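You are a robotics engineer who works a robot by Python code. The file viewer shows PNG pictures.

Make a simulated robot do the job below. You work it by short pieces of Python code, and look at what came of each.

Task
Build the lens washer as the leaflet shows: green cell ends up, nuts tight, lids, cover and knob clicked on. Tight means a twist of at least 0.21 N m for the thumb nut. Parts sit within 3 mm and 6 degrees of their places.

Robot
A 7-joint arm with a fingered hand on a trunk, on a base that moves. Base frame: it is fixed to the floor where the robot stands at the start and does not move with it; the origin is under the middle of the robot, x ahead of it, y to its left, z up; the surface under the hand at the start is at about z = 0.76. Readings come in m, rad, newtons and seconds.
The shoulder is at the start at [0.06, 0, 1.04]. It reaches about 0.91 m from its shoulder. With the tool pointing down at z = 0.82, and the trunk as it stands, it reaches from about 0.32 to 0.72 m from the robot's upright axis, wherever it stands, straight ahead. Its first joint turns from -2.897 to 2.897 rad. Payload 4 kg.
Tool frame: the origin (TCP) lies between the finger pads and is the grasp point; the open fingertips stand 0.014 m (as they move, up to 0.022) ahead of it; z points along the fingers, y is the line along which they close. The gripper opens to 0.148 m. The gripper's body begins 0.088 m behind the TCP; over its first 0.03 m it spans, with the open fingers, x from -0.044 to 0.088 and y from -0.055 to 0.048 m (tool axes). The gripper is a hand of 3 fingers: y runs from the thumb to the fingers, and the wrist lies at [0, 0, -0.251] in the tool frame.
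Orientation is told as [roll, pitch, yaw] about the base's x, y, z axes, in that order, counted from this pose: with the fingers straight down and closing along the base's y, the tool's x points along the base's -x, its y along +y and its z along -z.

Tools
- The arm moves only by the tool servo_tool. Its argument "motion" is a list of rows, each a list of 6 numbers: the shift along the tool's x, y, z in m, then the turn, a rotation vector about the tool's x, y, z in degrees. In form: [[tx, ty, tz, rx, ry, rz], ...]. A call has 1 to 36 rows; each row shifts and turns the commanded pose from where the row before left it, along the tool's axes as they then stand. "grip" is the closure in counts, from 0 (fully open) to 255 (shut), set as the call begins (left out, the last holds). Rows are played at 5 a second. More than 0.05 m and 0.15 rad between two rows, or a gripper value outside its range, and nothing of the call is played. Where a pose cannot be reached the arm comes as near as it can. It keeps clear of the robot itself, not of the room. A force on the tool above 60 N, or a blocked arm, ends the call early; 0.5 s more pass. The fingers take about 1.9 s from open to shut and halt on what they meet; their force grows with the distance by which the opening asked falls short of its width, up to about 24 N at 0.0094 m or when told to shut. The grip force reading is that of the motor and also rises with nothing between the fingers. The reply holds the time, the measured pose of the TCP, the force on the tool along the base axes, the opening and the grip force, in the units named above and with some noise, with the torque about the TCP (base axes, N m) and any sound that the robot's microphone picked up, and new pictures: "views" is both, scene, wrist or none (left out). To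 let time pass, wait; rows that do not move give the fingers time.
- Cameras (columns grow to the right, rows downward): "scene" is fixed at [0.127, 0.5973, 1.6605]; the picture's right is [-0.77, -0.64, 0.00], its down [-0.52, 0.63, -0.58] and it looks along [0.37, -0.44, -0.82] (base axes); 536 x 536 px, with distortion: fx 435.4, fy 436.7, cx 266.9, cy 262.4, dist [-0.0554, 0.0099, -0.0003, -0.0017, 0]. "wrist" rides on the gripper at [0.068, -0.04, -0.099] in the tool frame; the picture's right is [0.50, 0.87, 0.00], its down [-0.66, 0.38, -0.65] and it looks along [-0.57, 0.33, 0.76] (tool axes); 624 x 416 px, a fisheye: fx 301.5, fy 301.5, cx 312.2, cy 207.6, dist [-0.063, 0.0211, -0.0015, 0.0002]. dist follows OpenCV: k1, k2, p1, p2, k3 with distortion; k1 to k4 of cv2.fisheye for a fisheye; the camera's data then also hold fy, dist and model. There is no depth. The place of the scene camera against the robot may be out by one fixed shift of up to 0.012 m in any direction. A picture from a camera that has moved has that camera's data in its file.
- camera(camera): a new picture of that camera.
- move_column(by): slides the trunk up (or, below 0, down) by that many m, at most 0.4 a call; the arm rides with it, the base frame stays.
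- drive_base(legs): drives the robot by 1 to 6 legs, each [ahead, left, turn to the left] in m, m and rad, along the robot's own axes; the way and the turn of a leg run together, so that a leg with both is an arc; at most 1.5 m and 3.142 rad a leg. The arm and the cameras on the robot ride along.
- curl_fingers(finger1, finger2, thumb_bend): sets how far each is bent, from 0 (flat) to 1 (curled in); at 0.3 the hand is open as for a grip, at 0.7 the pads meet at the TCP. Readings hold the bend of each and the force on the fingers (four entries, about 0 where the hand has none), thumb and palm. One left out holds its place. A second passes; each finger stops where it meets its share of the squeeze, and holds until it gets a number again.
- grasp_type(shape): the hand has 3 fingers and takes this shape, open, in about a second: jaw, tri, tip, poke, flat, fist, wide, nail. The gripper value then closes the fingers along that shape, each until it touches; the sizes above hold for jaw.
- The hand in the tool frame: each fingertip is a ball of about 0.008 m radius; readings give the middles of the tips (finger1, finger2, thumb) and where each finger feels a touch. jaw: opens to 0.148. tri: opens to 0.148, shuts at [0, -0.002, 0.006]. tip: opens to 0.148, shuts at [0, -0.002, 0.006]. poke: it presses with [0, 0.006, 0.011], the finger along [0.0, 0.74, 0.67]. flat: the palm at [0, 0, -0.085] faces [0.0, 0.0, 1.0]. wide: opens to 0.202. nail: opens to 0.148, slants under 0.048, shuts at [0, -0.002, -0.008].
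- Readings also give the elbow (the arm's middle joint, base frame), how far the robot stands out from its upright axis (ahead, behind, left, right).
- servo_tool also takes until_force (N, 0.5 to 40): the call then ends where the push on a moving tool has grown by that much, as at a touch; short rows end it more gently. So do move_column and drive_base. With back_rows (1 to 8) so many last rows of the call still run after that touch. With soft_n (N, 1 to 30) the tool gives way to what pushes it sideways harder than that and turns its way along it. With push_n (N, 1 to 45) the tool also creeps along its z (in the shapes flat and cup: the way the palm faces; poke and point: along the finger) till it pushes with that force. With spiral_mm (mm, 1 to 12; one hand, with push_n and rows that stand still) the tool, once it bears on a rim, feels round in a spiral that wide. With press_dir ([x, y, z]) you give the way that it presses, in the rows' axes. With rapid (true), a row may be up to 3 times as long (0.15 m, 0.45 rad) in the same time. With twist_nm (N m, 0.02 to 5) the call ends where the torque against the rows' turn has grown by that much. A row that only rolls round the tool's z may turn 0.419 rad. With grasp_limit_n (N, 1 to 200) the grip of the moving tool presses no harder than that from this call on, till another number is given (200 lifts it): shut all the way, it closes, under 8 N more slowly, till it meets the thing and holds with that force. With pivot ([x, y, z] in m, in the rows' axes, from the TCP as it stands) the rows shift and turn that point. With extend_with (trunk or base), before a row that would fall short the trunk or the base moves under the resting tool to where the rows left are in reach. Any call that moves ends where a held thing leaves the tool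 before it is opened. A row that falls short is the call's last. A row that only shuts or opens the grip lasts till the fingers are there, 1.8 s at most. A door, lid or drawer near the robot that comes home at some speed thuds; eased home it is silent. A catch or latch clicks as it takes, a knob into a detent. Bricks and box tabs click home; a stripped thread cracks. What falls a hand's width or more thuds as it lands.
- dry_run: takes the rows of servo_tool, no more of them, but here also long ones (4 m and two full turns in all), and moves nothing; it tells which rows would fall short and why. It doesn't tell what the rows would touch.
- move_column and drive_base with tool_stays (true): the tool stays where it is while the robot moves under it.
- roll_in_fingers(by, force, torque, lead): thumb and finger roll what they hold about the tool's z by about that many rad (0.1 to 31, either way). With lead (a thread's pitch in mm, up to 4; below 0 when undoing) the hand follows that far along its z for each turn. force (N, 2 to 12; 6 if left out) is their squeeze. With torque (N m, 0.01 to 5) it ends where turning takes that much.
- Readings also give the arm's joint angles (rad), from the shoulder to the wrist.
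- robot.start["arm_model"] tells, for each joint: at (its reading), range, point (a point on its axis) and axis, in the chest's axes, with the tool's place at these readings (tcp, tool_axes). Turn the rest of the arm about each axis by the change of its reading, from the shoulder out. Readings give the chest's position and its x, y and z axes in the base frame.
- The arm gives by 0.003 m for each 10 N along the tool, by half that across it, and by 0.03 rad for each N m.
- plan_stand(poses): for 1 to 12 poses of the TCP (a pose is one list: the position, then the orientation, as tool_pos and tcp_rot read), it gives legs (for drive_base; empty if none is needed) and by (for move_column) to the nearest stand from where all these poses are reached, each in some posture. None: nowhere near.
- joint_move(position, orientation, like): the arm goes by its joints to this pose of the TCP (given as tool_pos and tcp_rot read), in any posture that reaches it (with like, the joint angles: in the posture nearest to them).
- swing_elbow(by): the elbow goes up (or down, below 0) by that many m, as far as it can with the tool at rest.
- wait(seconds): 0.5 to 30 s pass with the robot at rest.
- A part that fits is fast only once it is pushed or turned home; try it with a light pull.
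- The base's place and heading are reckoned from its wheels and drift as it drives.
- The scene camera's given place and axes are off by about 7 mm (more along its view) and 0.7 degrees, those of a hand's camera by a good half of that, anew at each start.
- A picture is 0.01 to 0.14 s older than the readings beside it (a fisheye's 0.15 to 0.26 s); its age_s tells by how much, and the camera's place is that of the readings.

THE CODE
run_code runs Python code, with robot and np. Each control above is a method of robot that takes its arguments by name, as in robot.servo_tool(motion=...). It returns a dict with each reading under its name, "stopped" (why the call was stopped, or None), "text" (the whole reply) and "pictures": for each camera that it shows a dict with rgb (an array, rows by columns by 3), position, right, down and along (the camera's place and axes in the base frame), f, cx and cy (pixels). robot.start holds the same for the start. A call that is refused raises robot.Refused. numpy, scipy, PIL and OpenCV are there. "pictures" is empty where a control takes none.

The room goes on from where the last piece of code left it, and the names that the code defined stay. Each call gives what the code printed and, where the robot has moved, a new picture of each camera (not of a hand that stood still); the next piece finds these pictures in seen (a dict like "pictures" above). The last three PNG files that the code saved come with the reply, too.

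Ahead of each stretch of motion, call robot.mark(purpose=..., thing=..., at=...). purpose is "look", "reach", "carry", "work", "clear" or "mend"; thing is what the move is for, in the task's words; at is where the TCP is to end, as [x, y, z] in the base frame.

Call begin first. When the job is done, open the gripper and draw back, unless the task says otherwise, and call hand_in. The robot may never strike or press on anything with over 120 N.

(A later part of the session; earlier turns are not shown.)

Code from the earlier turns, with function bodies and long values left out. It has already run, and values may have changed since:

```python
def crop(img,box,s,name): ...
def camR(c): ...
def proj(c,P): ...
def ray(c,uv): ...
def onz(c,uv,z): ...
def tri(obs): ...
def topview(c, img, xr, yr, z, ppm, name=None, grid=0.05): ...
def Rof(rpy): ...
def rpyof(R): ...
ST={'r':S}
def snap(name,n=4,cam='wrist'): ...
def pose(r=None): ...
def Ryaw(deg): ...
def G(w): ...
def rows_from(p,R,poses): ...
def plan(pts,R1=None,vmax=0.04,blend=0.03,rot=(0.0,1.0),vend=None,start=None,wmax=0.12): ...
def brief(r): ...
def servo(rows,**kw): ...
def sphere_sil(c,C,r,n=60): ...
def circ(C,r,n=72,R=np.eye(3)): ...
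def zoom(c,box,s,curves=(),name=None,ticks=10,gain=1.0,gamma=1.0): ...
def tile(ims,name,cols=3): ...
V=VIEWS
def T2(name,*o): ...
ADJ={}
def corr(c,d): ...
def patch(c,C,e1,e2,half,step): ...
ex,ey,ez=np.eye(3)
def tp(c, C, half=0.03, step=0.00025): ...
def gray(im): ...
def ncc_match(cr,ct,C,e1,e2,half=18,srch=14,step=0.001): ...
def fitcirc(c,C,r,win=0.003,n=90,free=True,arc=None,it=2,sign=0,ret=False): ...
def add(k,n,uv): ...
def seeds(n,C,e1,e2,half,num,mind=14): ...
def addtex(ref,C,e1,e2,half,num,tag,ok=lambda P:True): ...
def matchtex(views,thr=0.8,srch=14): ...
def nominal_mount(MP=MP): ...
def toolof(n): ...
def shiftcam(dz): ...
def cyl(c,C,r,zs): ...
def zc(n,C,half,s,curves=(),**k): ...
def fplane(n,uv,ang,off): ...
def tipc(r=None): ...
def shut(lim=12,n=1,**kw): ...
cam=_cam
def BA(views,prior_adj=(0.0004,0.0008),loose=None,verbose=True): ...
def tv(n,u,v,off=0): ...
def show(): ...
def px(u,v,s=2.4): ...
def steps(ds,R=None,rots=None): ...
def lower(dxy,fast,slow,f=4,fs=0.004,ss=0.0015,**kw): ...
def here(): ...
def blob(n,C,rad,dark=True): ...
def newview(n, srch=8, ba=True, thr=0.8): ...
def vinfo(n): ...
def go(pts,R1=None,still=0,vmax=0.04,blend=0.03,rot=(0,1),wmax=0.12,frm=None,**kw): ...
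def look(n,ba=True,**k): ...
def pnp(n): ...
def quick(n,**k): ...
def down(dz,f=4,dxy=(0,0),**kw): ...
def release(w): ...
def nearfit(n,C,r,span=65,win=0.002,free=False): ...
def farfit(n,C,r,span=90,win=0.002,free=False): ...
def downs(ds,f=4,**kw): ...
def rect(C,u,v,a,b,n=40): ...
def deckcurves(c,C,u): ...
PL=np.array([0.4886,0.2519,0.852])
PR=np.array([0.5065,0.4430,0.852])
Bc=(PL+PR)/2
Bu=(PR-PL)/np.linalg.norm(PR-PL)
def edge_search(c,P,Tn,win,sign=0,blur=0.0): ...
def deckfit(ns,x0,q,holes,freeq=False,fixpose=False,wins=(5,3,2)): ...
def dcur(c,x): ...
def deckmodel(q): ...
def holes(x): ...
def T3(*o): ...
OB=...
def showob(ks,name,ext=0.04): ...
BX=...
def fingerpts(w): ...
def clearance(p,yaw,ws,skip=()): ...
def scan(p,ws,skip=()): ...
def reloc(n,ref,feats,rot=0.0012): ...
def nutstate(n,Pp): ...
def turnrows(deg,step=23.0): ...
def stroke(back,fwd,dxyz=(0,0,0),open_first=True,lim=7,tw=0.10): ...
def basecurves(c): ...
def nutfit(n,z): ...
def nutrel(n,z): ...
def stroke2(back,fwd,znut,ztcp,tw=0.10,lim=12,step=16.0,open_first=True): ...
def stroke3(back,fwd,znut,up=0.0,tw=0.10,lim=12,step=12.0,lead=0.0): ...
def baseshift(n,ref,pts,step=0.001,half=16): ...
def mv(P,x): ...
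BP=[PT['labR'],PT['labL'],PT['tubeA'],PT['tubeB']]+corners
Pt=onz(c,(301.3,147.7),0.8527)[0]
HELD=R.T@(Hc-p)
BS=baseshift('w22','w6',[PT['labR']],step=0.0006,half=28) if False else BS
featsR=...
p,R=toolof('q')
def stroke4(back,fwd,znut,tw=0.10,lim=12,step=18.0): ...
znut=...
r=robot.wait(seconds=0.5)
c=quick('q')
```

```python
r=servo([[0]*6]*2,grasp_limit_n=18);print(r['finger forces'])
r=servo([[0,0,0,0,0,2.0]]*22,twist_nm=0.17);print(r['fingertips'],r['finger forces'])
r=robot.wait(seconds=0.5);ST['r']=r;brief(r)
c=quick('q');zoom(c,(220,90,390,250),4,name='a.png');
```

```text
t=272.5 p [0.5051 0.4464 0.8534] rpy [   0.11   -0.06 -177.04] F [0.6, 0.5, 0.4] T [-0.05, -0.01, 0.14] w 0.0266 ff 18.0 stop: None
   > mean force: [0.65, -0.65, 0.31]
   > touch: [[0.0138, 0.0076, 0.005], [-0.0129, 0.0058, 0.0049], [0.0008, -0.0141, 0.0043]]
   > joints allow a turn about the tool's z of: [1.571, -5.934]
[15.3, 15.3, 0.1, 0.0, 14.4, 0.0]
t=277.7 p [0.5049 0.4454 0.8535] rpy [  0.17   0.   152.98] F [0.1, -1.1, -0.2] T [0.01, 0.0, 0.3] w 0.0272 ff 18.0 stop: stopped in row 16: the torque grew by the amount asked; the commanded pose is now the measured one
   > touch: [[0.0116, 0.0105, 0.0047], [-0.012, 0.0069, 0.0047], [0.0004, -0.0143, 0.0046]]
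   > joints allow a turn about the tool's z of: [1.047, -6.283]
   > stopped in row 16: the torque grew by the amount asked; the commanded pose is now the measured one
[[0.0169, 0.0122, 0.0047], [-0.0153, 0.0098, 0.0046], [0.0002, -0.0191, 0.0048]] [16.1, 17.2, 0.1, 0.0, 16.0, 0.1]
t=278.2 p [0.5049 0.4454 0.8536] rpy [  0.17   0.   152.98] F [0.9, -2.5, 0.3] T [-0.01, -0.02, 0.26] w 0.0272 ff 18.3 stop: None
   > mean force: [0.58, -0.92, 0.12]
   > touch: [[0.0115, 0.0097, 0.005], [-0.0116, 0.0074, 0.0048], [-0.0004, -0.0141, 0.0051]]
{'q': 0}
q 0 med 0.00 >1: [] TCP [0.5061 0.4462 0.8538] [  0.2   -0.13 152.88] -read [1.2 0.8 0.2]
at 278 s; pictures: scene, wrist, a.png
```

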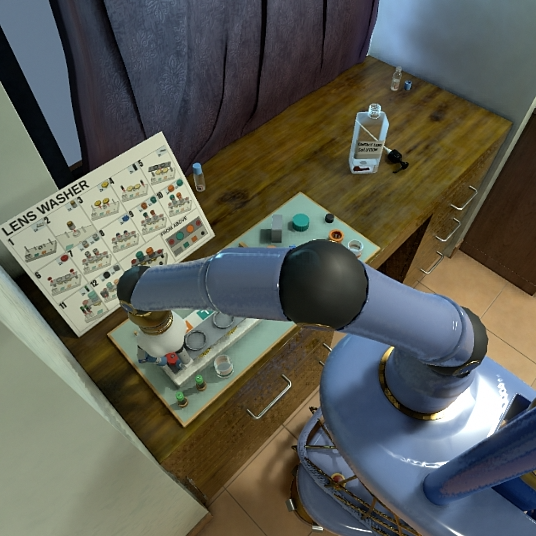

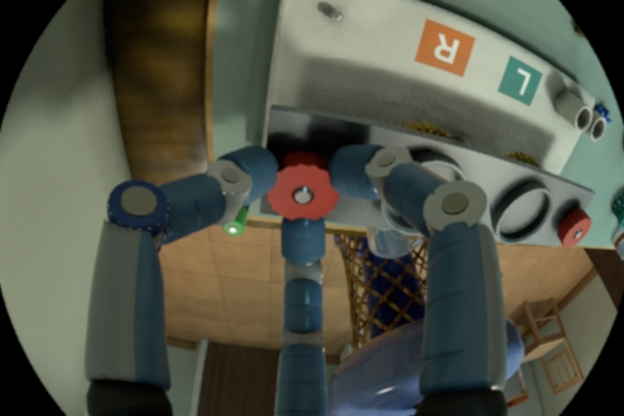

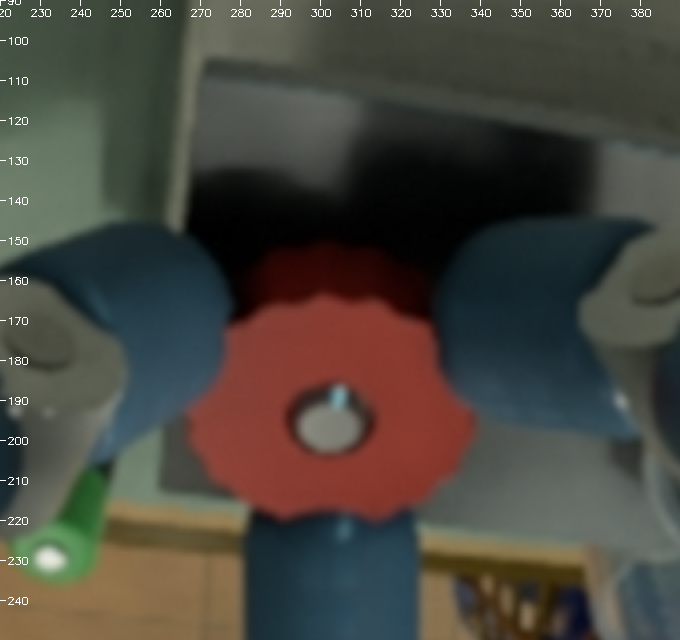

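```python
V['n5']=V['q'];ADJ['n5']=ADJ['q']
def cupshow(C,r,ns,name,zb=0.7698,hs=170):
    ims=[];C=np.array(C)
    for n in ns:
        c=cam(n);M=(C+[C[0],C[1],zb])/2;h=max(8,(r+0.016)*c['f']/np.linalg.norm(M-c['position']))
        ims.append(zc(n,M,h,hs/h,cyl(c,C,r,[C[2],zb]),gamma=1.2,gain=1.4)[:2*hs,:2*hs])
    tile(ims,name,3)
cupshow([0.4355,0.3835,0.810],0.019,['w13','q2','w10','w16','w19','w12'],'a.png',hs=240)
cupshow([0.395,-0.058,0.810],0.019,['w0','w20','n2','w6','n4','s0'],'b.png',hs=240)
```

```text
at 278 s; pictures: a.png, b.png
```

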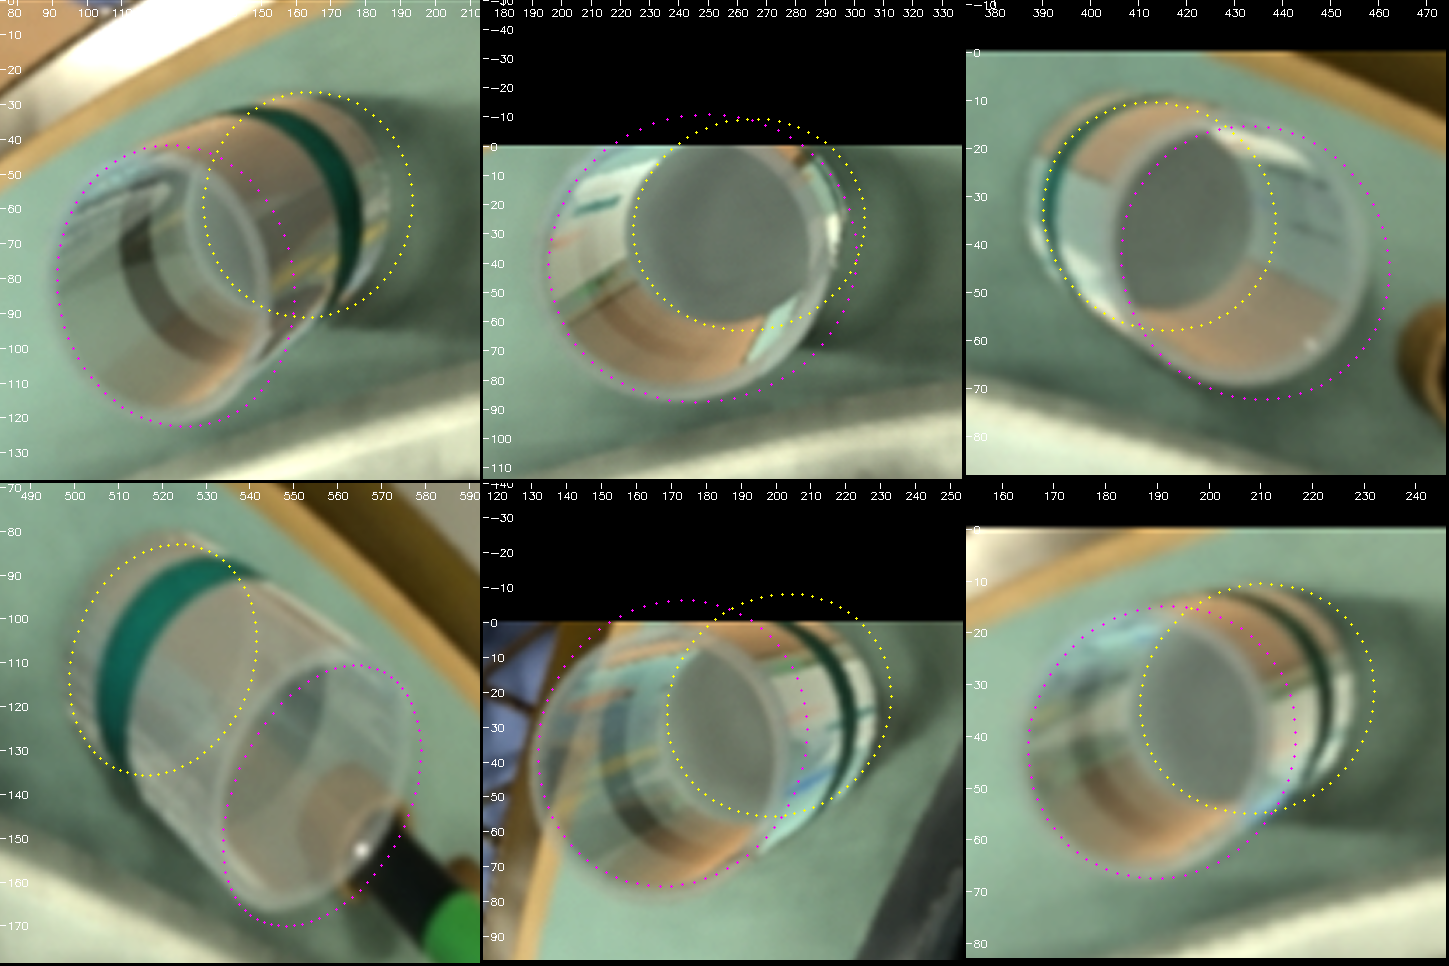

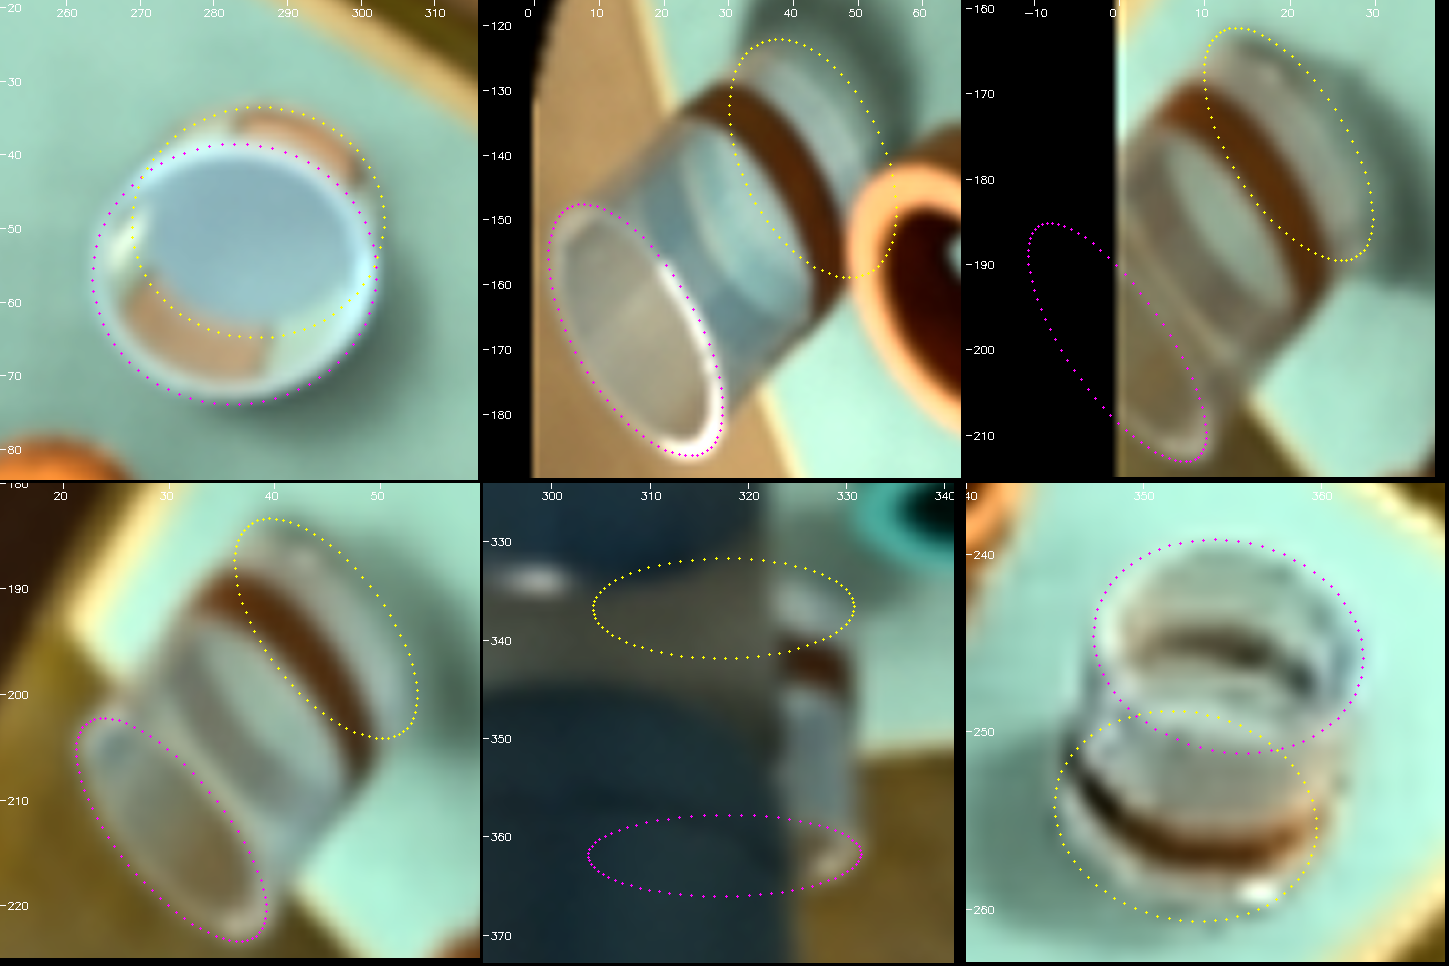

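```python
BASE0={'tubeA':([0.5589,0.2653,0.817],0.0105),'tubeB':([0.5566,0.2423,0.817],0.0105),'shaft':([0.5731,0.433,0.803],0.003),'nutL':([PL[0],PL[1],0.8525],0.015),'nutR':([PR[0],PR[1],0.8525],0.015),'ringL':([*(Bc-0.037*Bu)[:2],0.845],0.0222),'ringR':([*(Bc+0.037*Bu)[:2],0.845],0.0222)}
def setbase(x):
    global BS;BS=x
    for k,(C,r) in BASE0.items(): OB[k]=(list(mv(C,x)),r)
    BX['deck']=(list(mv([Bc[0],Bc[1],0.837],x)),np.radians(84.65)+x[2],0.1133,0.028);BX['base']=(list(mv([0.526,0.345,0.792],x)),np.radians(84.65)+x[2],0.117,0.060)
for k in('nut2','postL','postR'): OB.pop(k,None)
setbase(BS);OB['tcup']=([0.4348,0.3812,0.810],0.0185);OB['ocup']=([0.395,-0.058,0.810],0.0185)
scan([0.4348,0.3812,0.808],[0.034,0.050],['tcup']);scan([0.395,-0.058,0.808],[0.034,0.050],['ocup'])
scan([*OB['ringL'][0][:2],0.875],[0.034,0.046],['ringL'])
OB['tmp']=([*OB['ringL'][0][:2],0.877],0.0185);scan([*OB['ringR'][0][:2],0.875],[0.034,0.046],['ringR']);del OB['tmp']
```

```text
-120:-15deck -110:-11deck -100:-4deck -90:-7deck -80:-12deck -70:-16deck -60:-19deck -50:-21deck -40:-21deck -30:-21deck -20:-20deck -10:-18deck
-120:10obask -110:16obask -100:21obask -90:22obask -80:16obask -70:10obask -60:6obask -50:2obask -40:0obask -30:0obask -20:2obask -10:5obask
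-120:13nutL -110:14nutL -100:17nutL -90:21nutL -80:23deck -70:23ringR -60:23deck -50:23nutL -40:19nutL -30:16nutL -20:14nutL -10:13nutL
-120:7tmp -110:10tmp -100:14tmp -90:16nutR -80:14nutR -70:13nutR -60:13nutR -50:14nutR -40:17nutR -30:12tmp -20:8tmp -10:6tmp
at 278 s; pictures: none, as the robot has not moved
```

```python
for off in(0,0.003,0.005):
    for z in(0.809,0.811):
        print(off,z,[('%.3f'%w,'%.1f%s'%(clearance([0.4348-off,0.3812+off*0.12,z],-96.8,[w],['tcup'])[0]*1000,clearance([0.4348-off,0.3812+off*0.12,z],-96.8,[w],['tcup'])[1])) for w in(0.034,0.044,0.048,0.052)])
# true link width: finger 2 in an earlier picture
c=cam('w9');p,R=toolof('w9');K=fingerpts(0.072);an=np.radians(150)
P=np.array([p+R@[k[0]*np.cos(an),k[0]*np.sin(an),k[1]] for k in K])
zoom(c,(260,230,350,416),4,[sphere_sil(c,P[i],K[i,2],40) for i in(0,9,14,19)],name='a.png');
```

```text
0 0.809 [('0.034', '0.5deck'), ('0.044', '-0.9deck'), ('0.048', '-1.4deck'), ('0.052', '-2.0deck')]
0 0.811 [('0.034', '1.2deck'), ('0.044', '-0.3deck'), ('0.048', '-0.9deck'), ('0.052', '-1.5deck')]
0.003 0.809 [('0.034', '3.5deck'), ('0.044', '2.0deck'), ('0.048', '1.4deck'), ('0.052', '0.9deck')]
0.003 0.811 [('0.034', '4.0deck'), ('0.044', '2.6deck'), ('0.048', '2.0deck'), ('0.052', '1.4deck')]
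0.005 0.809 [('0.034', '5.4deck'), ('0.044', '3.9deck'), ('0.048', '3.4deck'), ('0.052', '2.8deck')]
0.005 0.811 [('0.034', '5.9deck'), ('0.044', '4.5deck'), ('0.048', '4.0deck'), ('0.052', '3.3deck')]
at 278 s; pictures: a.png
```

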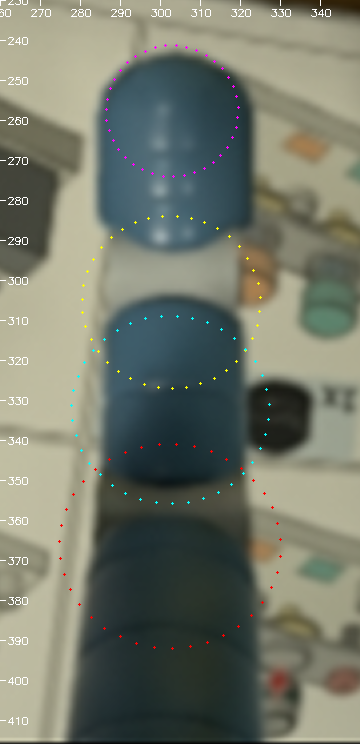

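```python
_fp=fingerpts
def fingerpts(w):
    K=_fp(w);K[:,2]=np.r_[np.linspace(0.009,0.0098,10),np.full(10,0.0098),np.linspace(0.0098,0.014,10)];return K
robot.mark(purpose='clear',thing='second thumb nut',at=[0.506,0.446,0.885])
release(0.038)
g=np.array(OB['tcup'][0]);p,R=here()
robot.mark(purpose='reach',thing='teal cup',at=[g[0]-0.003,g[1],0.810])
r=go([[p[0],p[1],0.90],[g[0]-0.003,g[1],0.895],[g[0]-0.003,g[1],0.838]],Ryaw(-96.8),grip=G(0.050),still=2,blend=0.03,rot=(0.1,0.85),wmax=0.14)
c=look('w23');p,R=toolof('w23');s=snap('s9',6,'scene');ADJ['s9']=ADJ['s0']
C,rr,inl=fitcirc(c,g,0.0185,0.002);print(C,rr,inl,r['fingertips'])
zoom(c,(200,60,420,260),5,cyl(c,g,0.0185,[g[2],0.7698]),name='a.png',ticks=20);
```

```text
t=279.7 p [0.5049 0.4457 0.8535] rpy [  0.23  -0.06 152.41] F [-0.4, -0.1, 0.1] T [-0.05, 0.0, 0.01] w 0.0363 ff 0.0 stop: None
   > mean force: [0.35, -0.37, 0.39]
   > joints allow a turn about the tool's z of: [1.047, -6.283]
t=285.7 p [0.4299 0.3816 0.8384] rpy [  0.06   0.06 -97.12] F [0.5, -1.0, 0.0] T [-0.04, 0.0, -0.02] w 0.0498 ff 0.2 stop: None
   > mean force: [-0.16, 0.11, -0.18]
   > joints allow a turn about the tool's z of: [3.316, -4.712]
{'w23': 32}
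w23 32 med 0.06 >1: [] TCP [0.4309 0.3823 0.8387] [  0.04  -0.02 -97.19] -read [1.  0.7 0.3]
[0.4353 0.382  0.81  ] 0.01729119774779267 0.36666666666666664 [[0.0295, 0.0158, 0.006], [-0.0291, 0.0168, 0.006], [0.0002, -0.0332, 0.0057]]
at 286 s; pictures: scene, wrist, a.png
```

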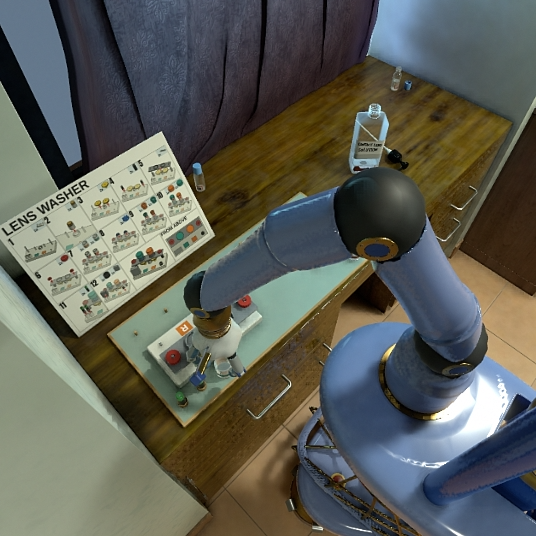

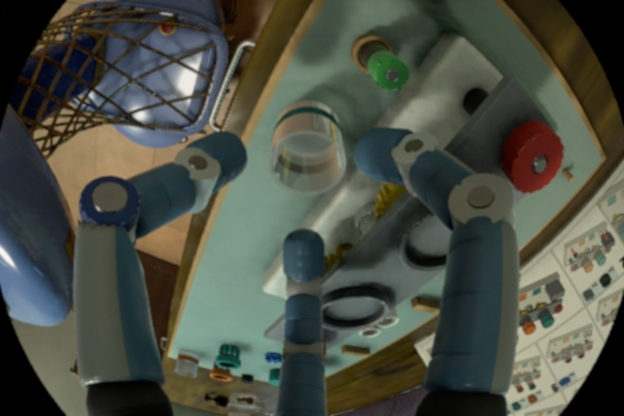

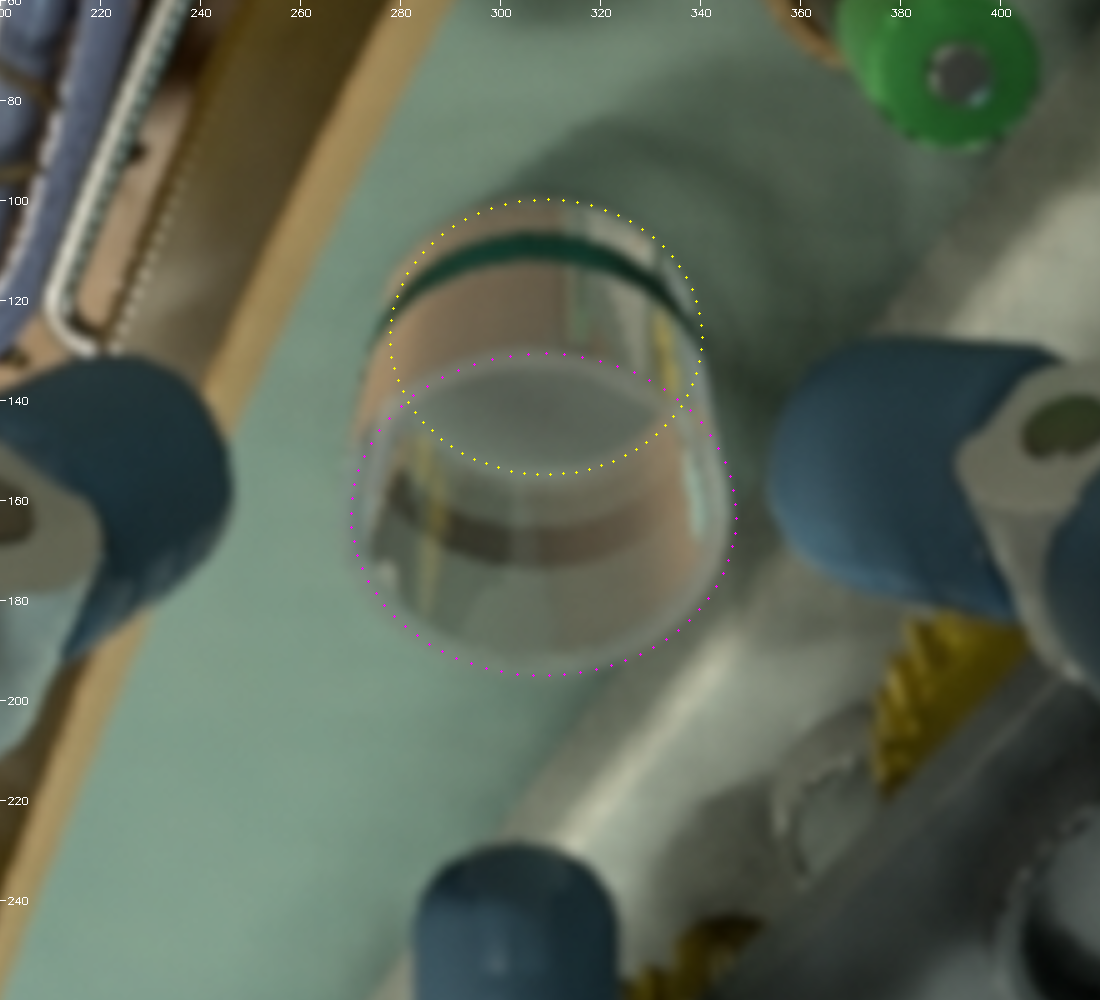

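```python
x=baseshift('s9','s6',BP);
def deckc(c): 
    C,th,a_,b_=BX['deck'];u=np.array([np.cos(th),np.sin(th),0]);return [proj(c,rect(np.array(C),u,np.cross(u,ez),a_,b_,80))]+[(proj(c,circ(OB[k][0],OB[k][1])),1) for k in('ringL','ringR','nutR','nutL')]
zoom(c,(250,60,600,360),3.5,deckc(c),name='a.png',ticks=20,gamma=0.7)
print(clearance([0.4315,0.3818,0.809],-97,[0.05],['tcup']))
```

```text
shift [-2.3043  3.0956] -1.3698253554548632 res [-0.6 -0.1  0.1  0.6  0.  -0.2  0.   0.1]
(np.float64(0.003699063804147338), 'deck')
at 286 s; pictures: a.png
```

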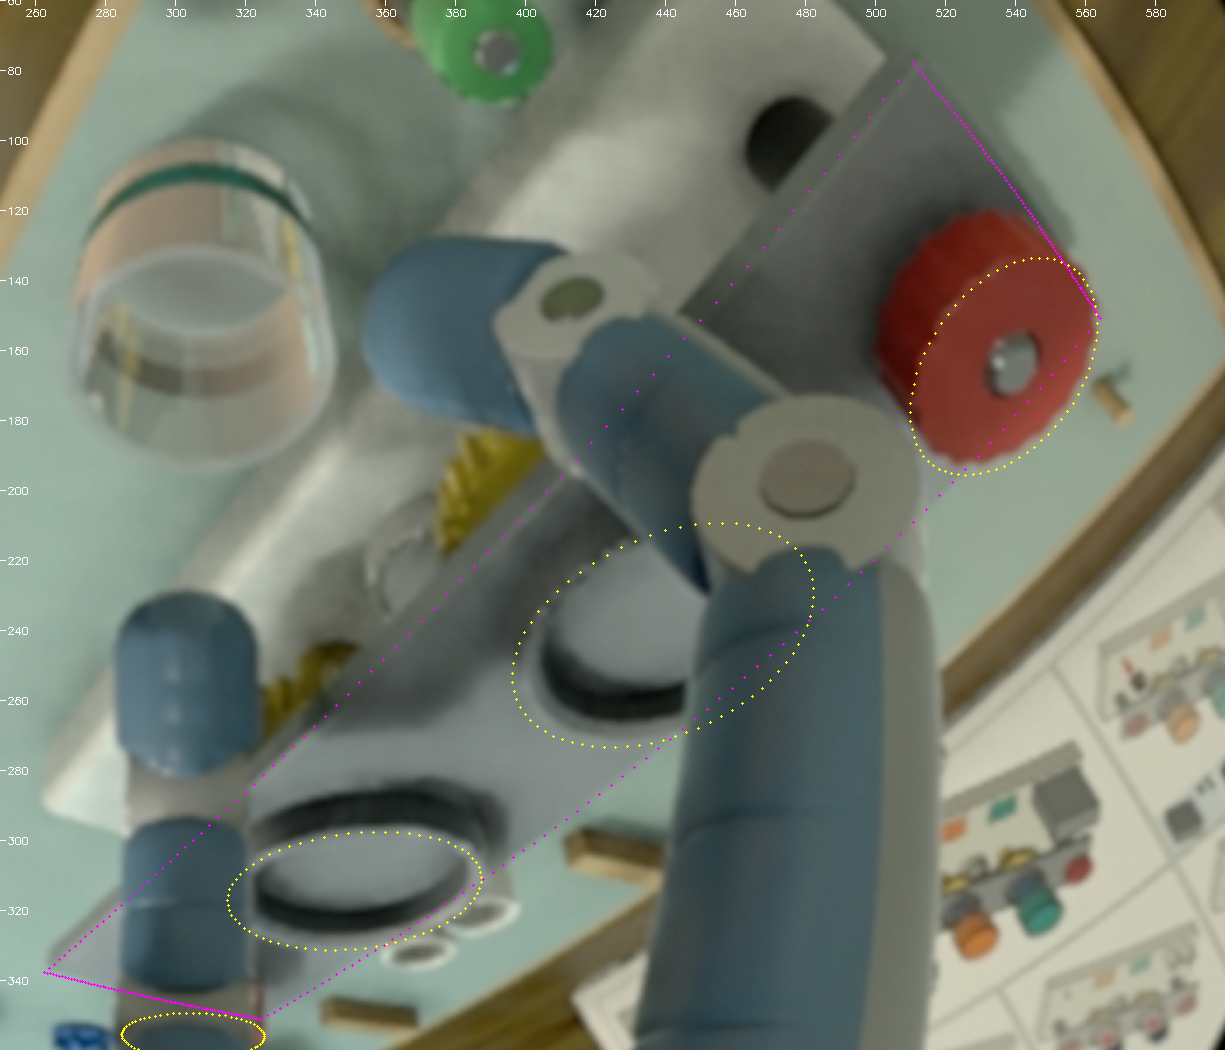

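```python
p,R=toolof('w23')
r=downs([[0.0003,-0.0003,-0.005]]+[[0,0,-0.005]]*4+[[0,0,-0.004]],f=4)
r=shut(7,n=2)
c=quick('q');p,R=toolof('q');print(r['fingertips'])
zoom(c,(220,100,390,260),6,cyl(c,p,0.0185,[0.810,0.7698]),name='a.png',ticks=10);
```

```text
t=287.3 p [0.4301 0.3805 0.8095] rpy [  0.11   0.   -97.12] F [0.7, -0.4, -0.9] T [-0.02, 0.01, -0.01] w 0.0498 ff 0.0 stop: None
   > joints allow a turn about the tool's z of: [3.316, -4.712]
here [0.431  0.3814 0.8096] [[0.0295, 0.0158, 0.006], [-0.0291, 0.0168, 0.006], [0.0002, -0.0332, 0.0057]]
t=288.9 p [0.4302 0.3805 0.8095] rpy [  0.11   0.   -97.12] F [-0.4, 0.4, 0.2] T [0.03, 0.0, 0.0] w 0.0317 ff 6.8 stop: None
   > mean force: [0.07, 0.24, 0.11]
   > touch: [[0.0169, 0.0089, 0.0062], [-0.0166, 0.0099, 0.0059], [-0.0012, -0.0171, 0.0066]]
   > joints allow a turn about the tool's z of: [3.316, -4.712]
[[0.022, 0.011, 0.0067], [-0.0228, 0.0118, 0.0058], [0.0003, -0.0215, 0.0055]] [7.4, 7.0, 0.1, 0.1, 5.6, 0.0] (array([-0.0006,  0.0026,  0.006 ]), np.float64(0.024082440227089864))
{'q': 34}
q 34 med 0.09 >1: [] TCP [0.4304 0.3817 0.8091] [  0.09  -0.01 -97.21] -read [ 0.2  1.2 -0.4]
[[0.022, 0.011, 0.0067], [-0.0228, 0.0118, 0.0058], [0.0003, -0.0215, 0.0055]]
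at 289 s; pictures: scene, wrist, a.png
```

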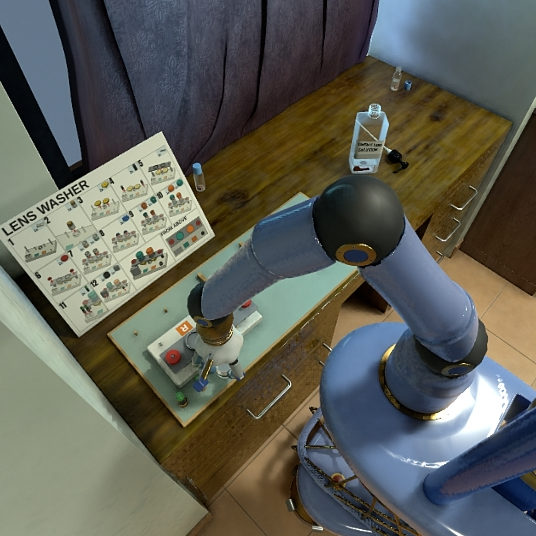

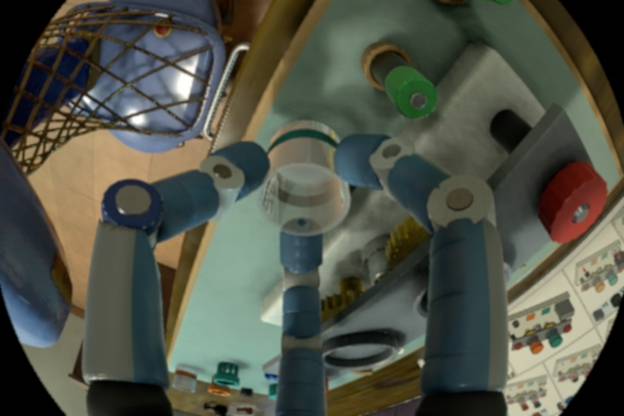

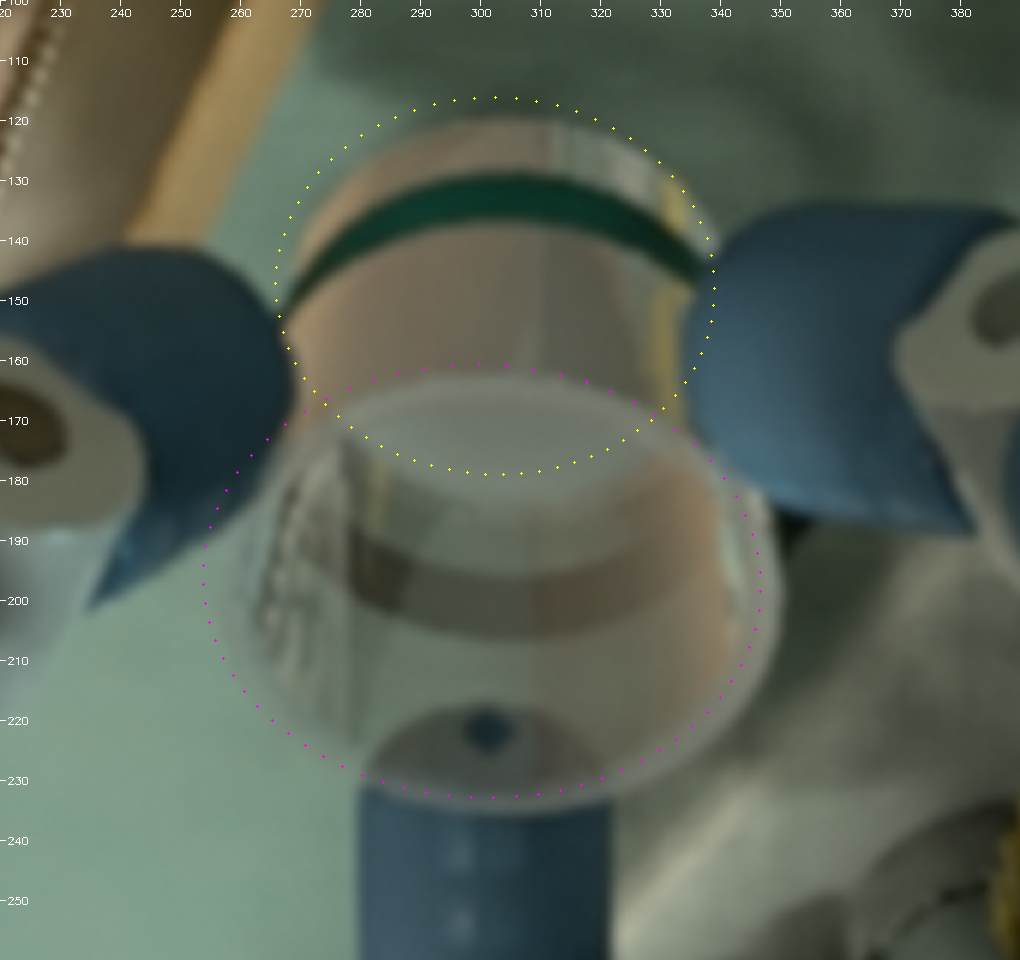

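```python
dz=0.7700-p[2];setbase(x);RL=np.array(OB['ringL'][0]);RR=np.array(OB['ringR'][0]);print(RL,RR,dz)
robot.mark(purpose='carry',thing='teal cup',at=[RL[0],RL[1],0.876])
r=go([[p[0],p[1],0.935],[RL[0],RL[1],0.945],[RL[0],RL[1],0.912]],Ryaw(-60),still=2,blend=0.03,rot=(0.35,0.9),frm='q',grasp_limit_n=10)
c=look('w24');p,R=toolof('w24');print(r['fingertips'],tipc())
Cb,rr,inl=nearfit('w24',p+R@[0,0.002,-dz],0.0182,70,0.003);Ct,r2,i2=farfit('w24',p+R@[0,0.002,-dz-0.040],0.0185,100,0.003)
print('bottom',R.T@(Cb-p)*1000,inl,'top',R.T@(Ct-p)*1000,i2)
zoom(c,(220,60,390,250),6,cyl(c,Cb,0.0182,[Cb[2]])+cyl(c,Ct,0.0185,[Ct[2]])+cyl(c,RL,0.0222,[0.843,0.837])+cyl(c,RL,0.0192,[0.843]),ticks=10,name='a.png');
```

```text
[0.4909 0.3138 0.845 ] [0.4996 0.3873 0.845 ] -0.03909843033248639
t=292.2 p [0.4903 0.3122 0.9113] rpy [ -0.06   0.06 -59.87] F [0.3, 0.0, -0.3] T [0.0, 0.0, 0.01] w 0.0312 ff 10.1 stop: None
   > mean force: [-0.14, -0.24, -0.23]
   > touch: [[0.0164, 0.01, 0.0058], [-0.0183, 0.0102, 0.006], [-0.0009, -0.0176, 0.0056]]
   > joints allow a turn about the tool's z of: [4.189, -3.665]
{'w24': 103}
w24 103 med 0.06 >1: [] TCP [0.4923 0.3134 0.9118] [ -0.12   0.08 -59.72] -read [2.  1.2 0.5]
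[[0.0208, 0.0115, 0.006], [-0.0219, 0.0123, 0.0068], [-0.0001, -0.0211, 0.0051]] (array([-0.0007,  0.0023,  0.006 ]), np.float64(0.023411778379697518))
bottom [-0.3509  2.2093 39.0975] 0.65 top [ 0.9254  1.7363 -0.8996] 0.375
at 292 s; pictures: scene, wrist, a.png
```

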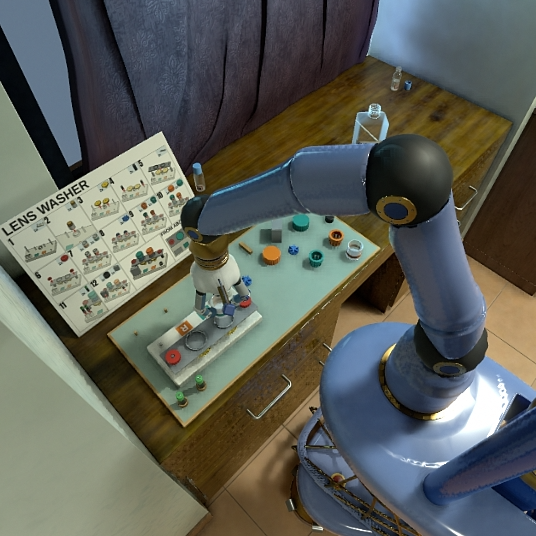

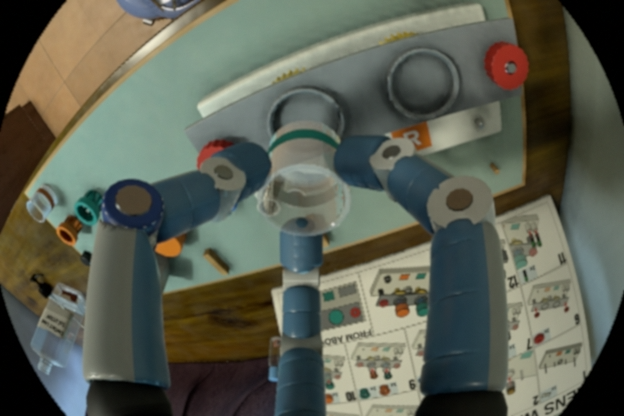

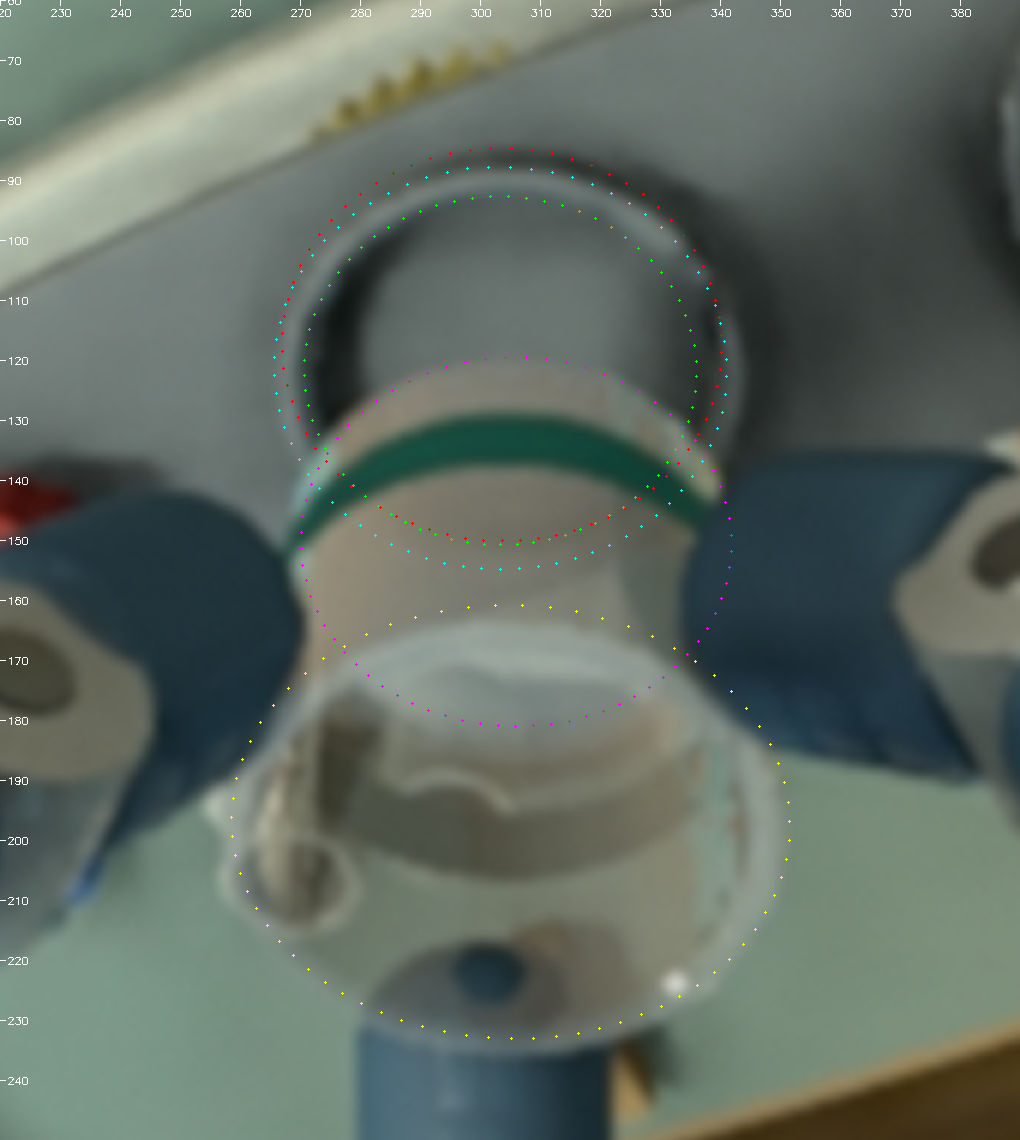

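```python
def ringfit(n,C,arc=None):
    out=[]
    for r0,sg in((0.0222,-1),(0.0194,1)):
        out.append(fitcirc(cam(n),[C[0],C[1],0.843],r0,0.0015,sign=sg,arc=arc,n=60))
    return out
a0=150
print(ringfit('w24',RL+[0.0005,0.0009,0],(a0-100,a0+100)));print(ringfit('w24',RR+[0.0005,0.0009,0]))
zoom(c,(250,20,480,160),6,cyl(c,RL+[0.0005,0.0009,0],0.0222,[0.843])+cyl(c,RL+[0.0005,0.0009,0],0.0194,[0.843])+cyl(c,RR+[0.0005,0.0009,0],0.0222,[0.843])+cyl(c,RR+[0.0005,0.0009,0],0.0194,[0.843]),ticks=10,name='a.png',gain=1.6);
```

```text
[(array([0.4923, 0.3142, 0.843 ]), np.float64(0.02290135220790573), np.float64(0.95)), (array([0.4925, 0.3141, 0.843 ]), np.float64(0.021031703723498923), np.float64(0.6833333333333333))]
[(array([0.5013, 0.3885, 0.843 ]), np.float64(0.0228261242099242), np.float64(0.8)), (array([0.5003, 0.3881, 0.843 ]), np.float64(0.01981959814006484), np.float64(0.6833333333333333))]
at 292 s; pictures: a.png
```

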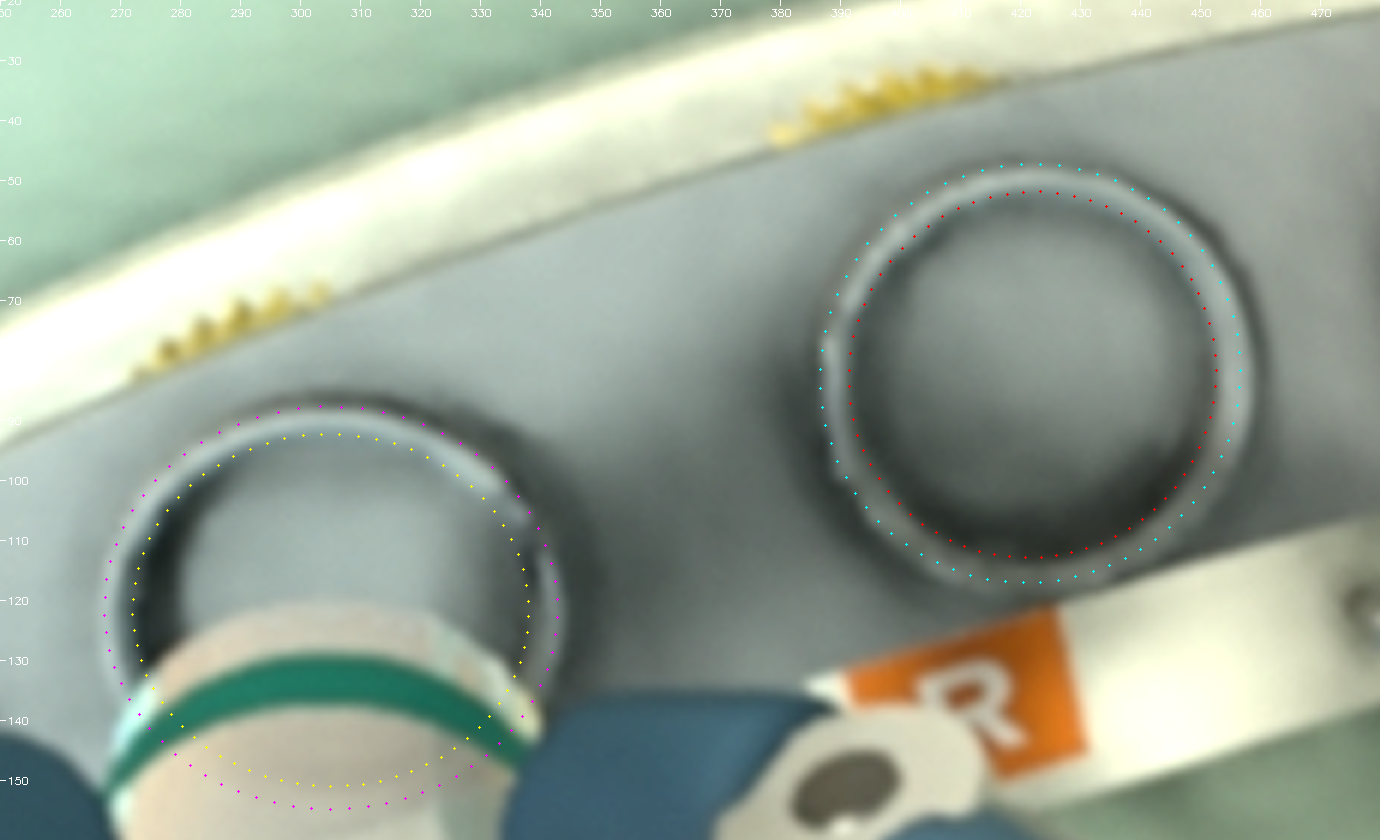

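```python
RL=np.array([0.4920,0.3143,0.837]);RR=np.array([0.5007,0.3883,0.837])
OB['ringL']=([*RL[:2],0.843],0.0228);OB['ringR']=([*RR[:2],0.843],0.0228)
def place(target,HELD,yaw,frm,above,ref=None,feats=None,tol=0.002,mid=0.012):
    """go to 'above' over the target, look, return the error"""
    p,R=toolof(frm);R1=Ryaw(yaw);T=np.array(target)-R1@HELD;T[2]+=above
    r=go([[T[0],T[1],min(T[2]+mid,(p[2]+T[2])/2)],T],R1,still=2,vmax=0.014,frm=frm)
    c=quick('q')
    if feats: reloc('q',ref or frm,feats)
    p,R=toolof('q');e=np.array(target)-(p+R@HELD);print('err',e*1000);return e
HELD=np.array([-0.0005,0.0021,0.0391])
e=place(RL,HELD,-59.8,'w24',0.011)
if np.hypot(*e[:2])<0.0025:
    k=0.7 if np.hypot(*e[:2])>0.0007 else 0
    r=downs([[e[0]*k,e[1]*k,-0.002]]+[[0,0,-0.002]]*7,f=4)
    c=quick('q');p,R=toolof('q');print('err',(RL-(p+R@HELD))*1000);zoom(c,(220,80,390,250),5,name='a.png');
```

```text
t=293.2 p [0.4891 0.3125 0.8865] rpy [ -0.06   0.06 -59.87] F [0.4, 0.4, 0.1] T [0.0, 0.0, -0.02] w 0.0312 ff 10.0 stop: None
   > mean force: [0.13, 0.01, -0.63]
   > touch: [[0.0167, 0.0087, 0.0062], [-0.0184, 0.0101, 0.0068], [-0.001, -0.017, 0.0048]]
   > joints allow a turn about the tool's z of: [4.189, -3.665]
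{'q': 91}
q 89 med 0.07 >1: ['M122', 'M27', 'M70'] TCP [0.49   0.3136 0.8874] [ -0.11   0.1  -59.76] -read [0.9 1.1 0.9]
err [  0.0637   0.0458 -11.3155]
t=294.8 p [0.4898 0.3126 0.882 ] rpy [ -0.06   0.17 -59.87] F [-1.0, 1.9, -0.5] T [0.04, 0.04, 0.01] w 0.0303 ff 10.5 stop: stopped in row 5: the force on the tool changed by as much as was asked; the commanded pose now lies on the row's line, as far along as the tool got
   > touch: [[0.0165, 0.0094, 0.0054], [-0.0172, 0.0099, 0.0058], [-0.0011, -0.0173, 0.0055]]
   > joints allow a turn about the tool's z of: [4.189, -3.665]
   > stopped in row 5: the force on the tool changed by as much as was asked; the commanded pose now lies on the row's line, as far along as the tool got
here [0.4908 0.3135 0.8822] [[0.0218, 0.011, 0.0062], [-0.0219, 0.0123, 0.0068], [-0.0001, -0.022, 0.0046]]
{'q': 96}
q 93 med 0.07 >1: ['M122', 'M27', 'M70'] TCP [0.4902 0.3134 0.8815] [ -0.06   0.11 -59.76] -read [ 0.4  0.8 -0.5]
err [-0.1477  0.1955 -5.4013]
at 295 s; pictures: scene, wrist, a.png
```

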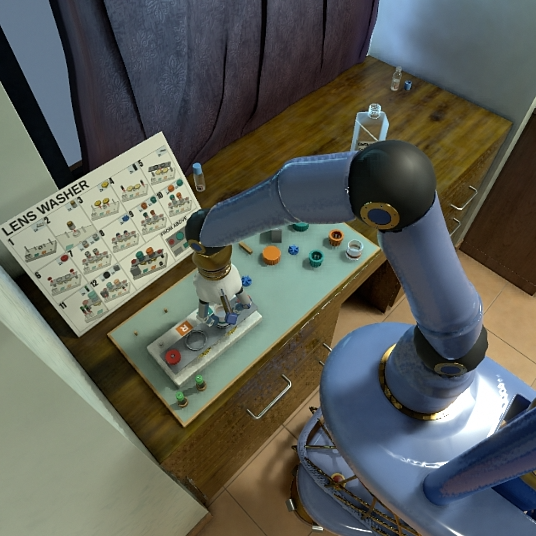

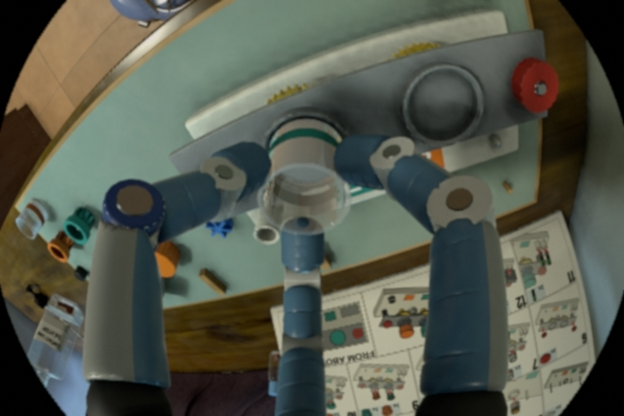

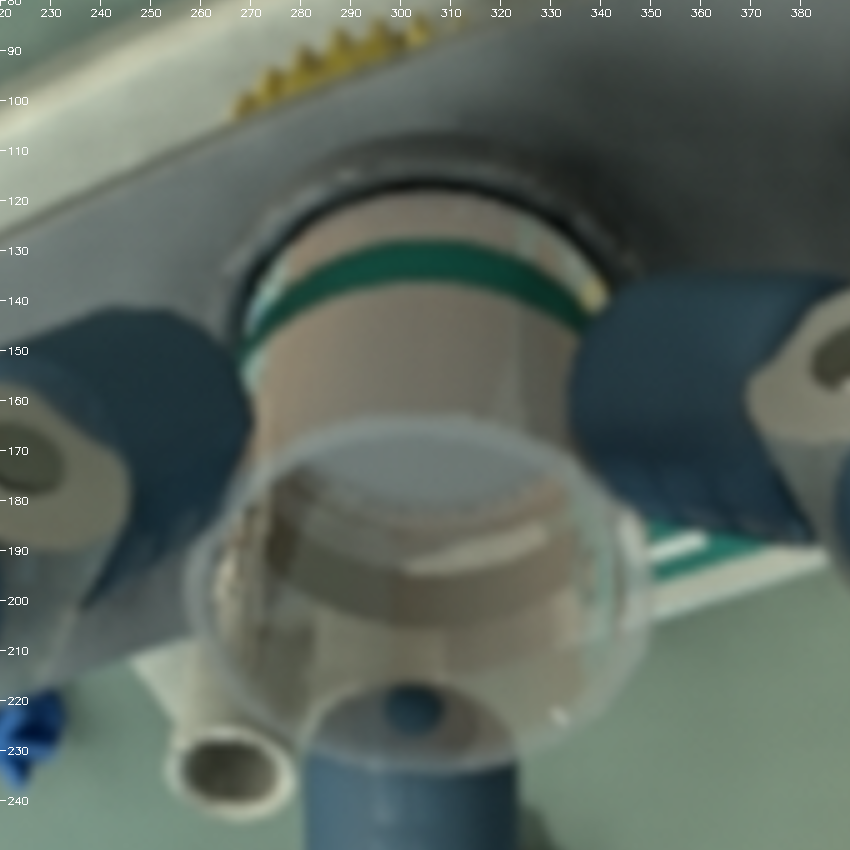

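```python
r=servo(steps([[-0.0003,0.0004,-0.002],[0,0,-0.0015]])+[[0]*6]*5,push_n=5)
c=quick('q');p,R=toolof('q');print('err',(RL-(p+R@HELD))*1000,r['fingertips']);zoom(c,(220,80,390,250),5,name='a.png');
```

```text
t=296.3 p [0.489  0.3138 0.8766] rpy [ -0.06   0.06 -59.87] F [-1.6, 1.5, 3.2] T [0.01, 0.03, 0.02] w 0.0316 ff 10.0 stop: None
   > mean force: [-1.17, 1.18, 4.88]
   > touch: [[0.017, 0.0087, 0.0063], [-0.0166, 0.0103, 0.0061], [-0.0009, -0.0167, 0.0045]]
   > joints allow a turn about the tool's z of: [4.189, -3.665]
{'q': 89}
q 88 med 0.08 >1: ['M122', 'M89', 'M27', 'M70'] TCP [0.4898 0.3142 0.8758] [ -0.03   0.08 -59.82] -read [ 0.8  0.4 -0.8]
err [ 0.1482 -0.5953  0.3492] [[0.0213, 0.0119, 0.0047], [-0.0219, 0.0123, 0.0068], [-0.0003, -0.0226, 0.0051]]
at 296 s; pictures: scene, wrist, a.png
```

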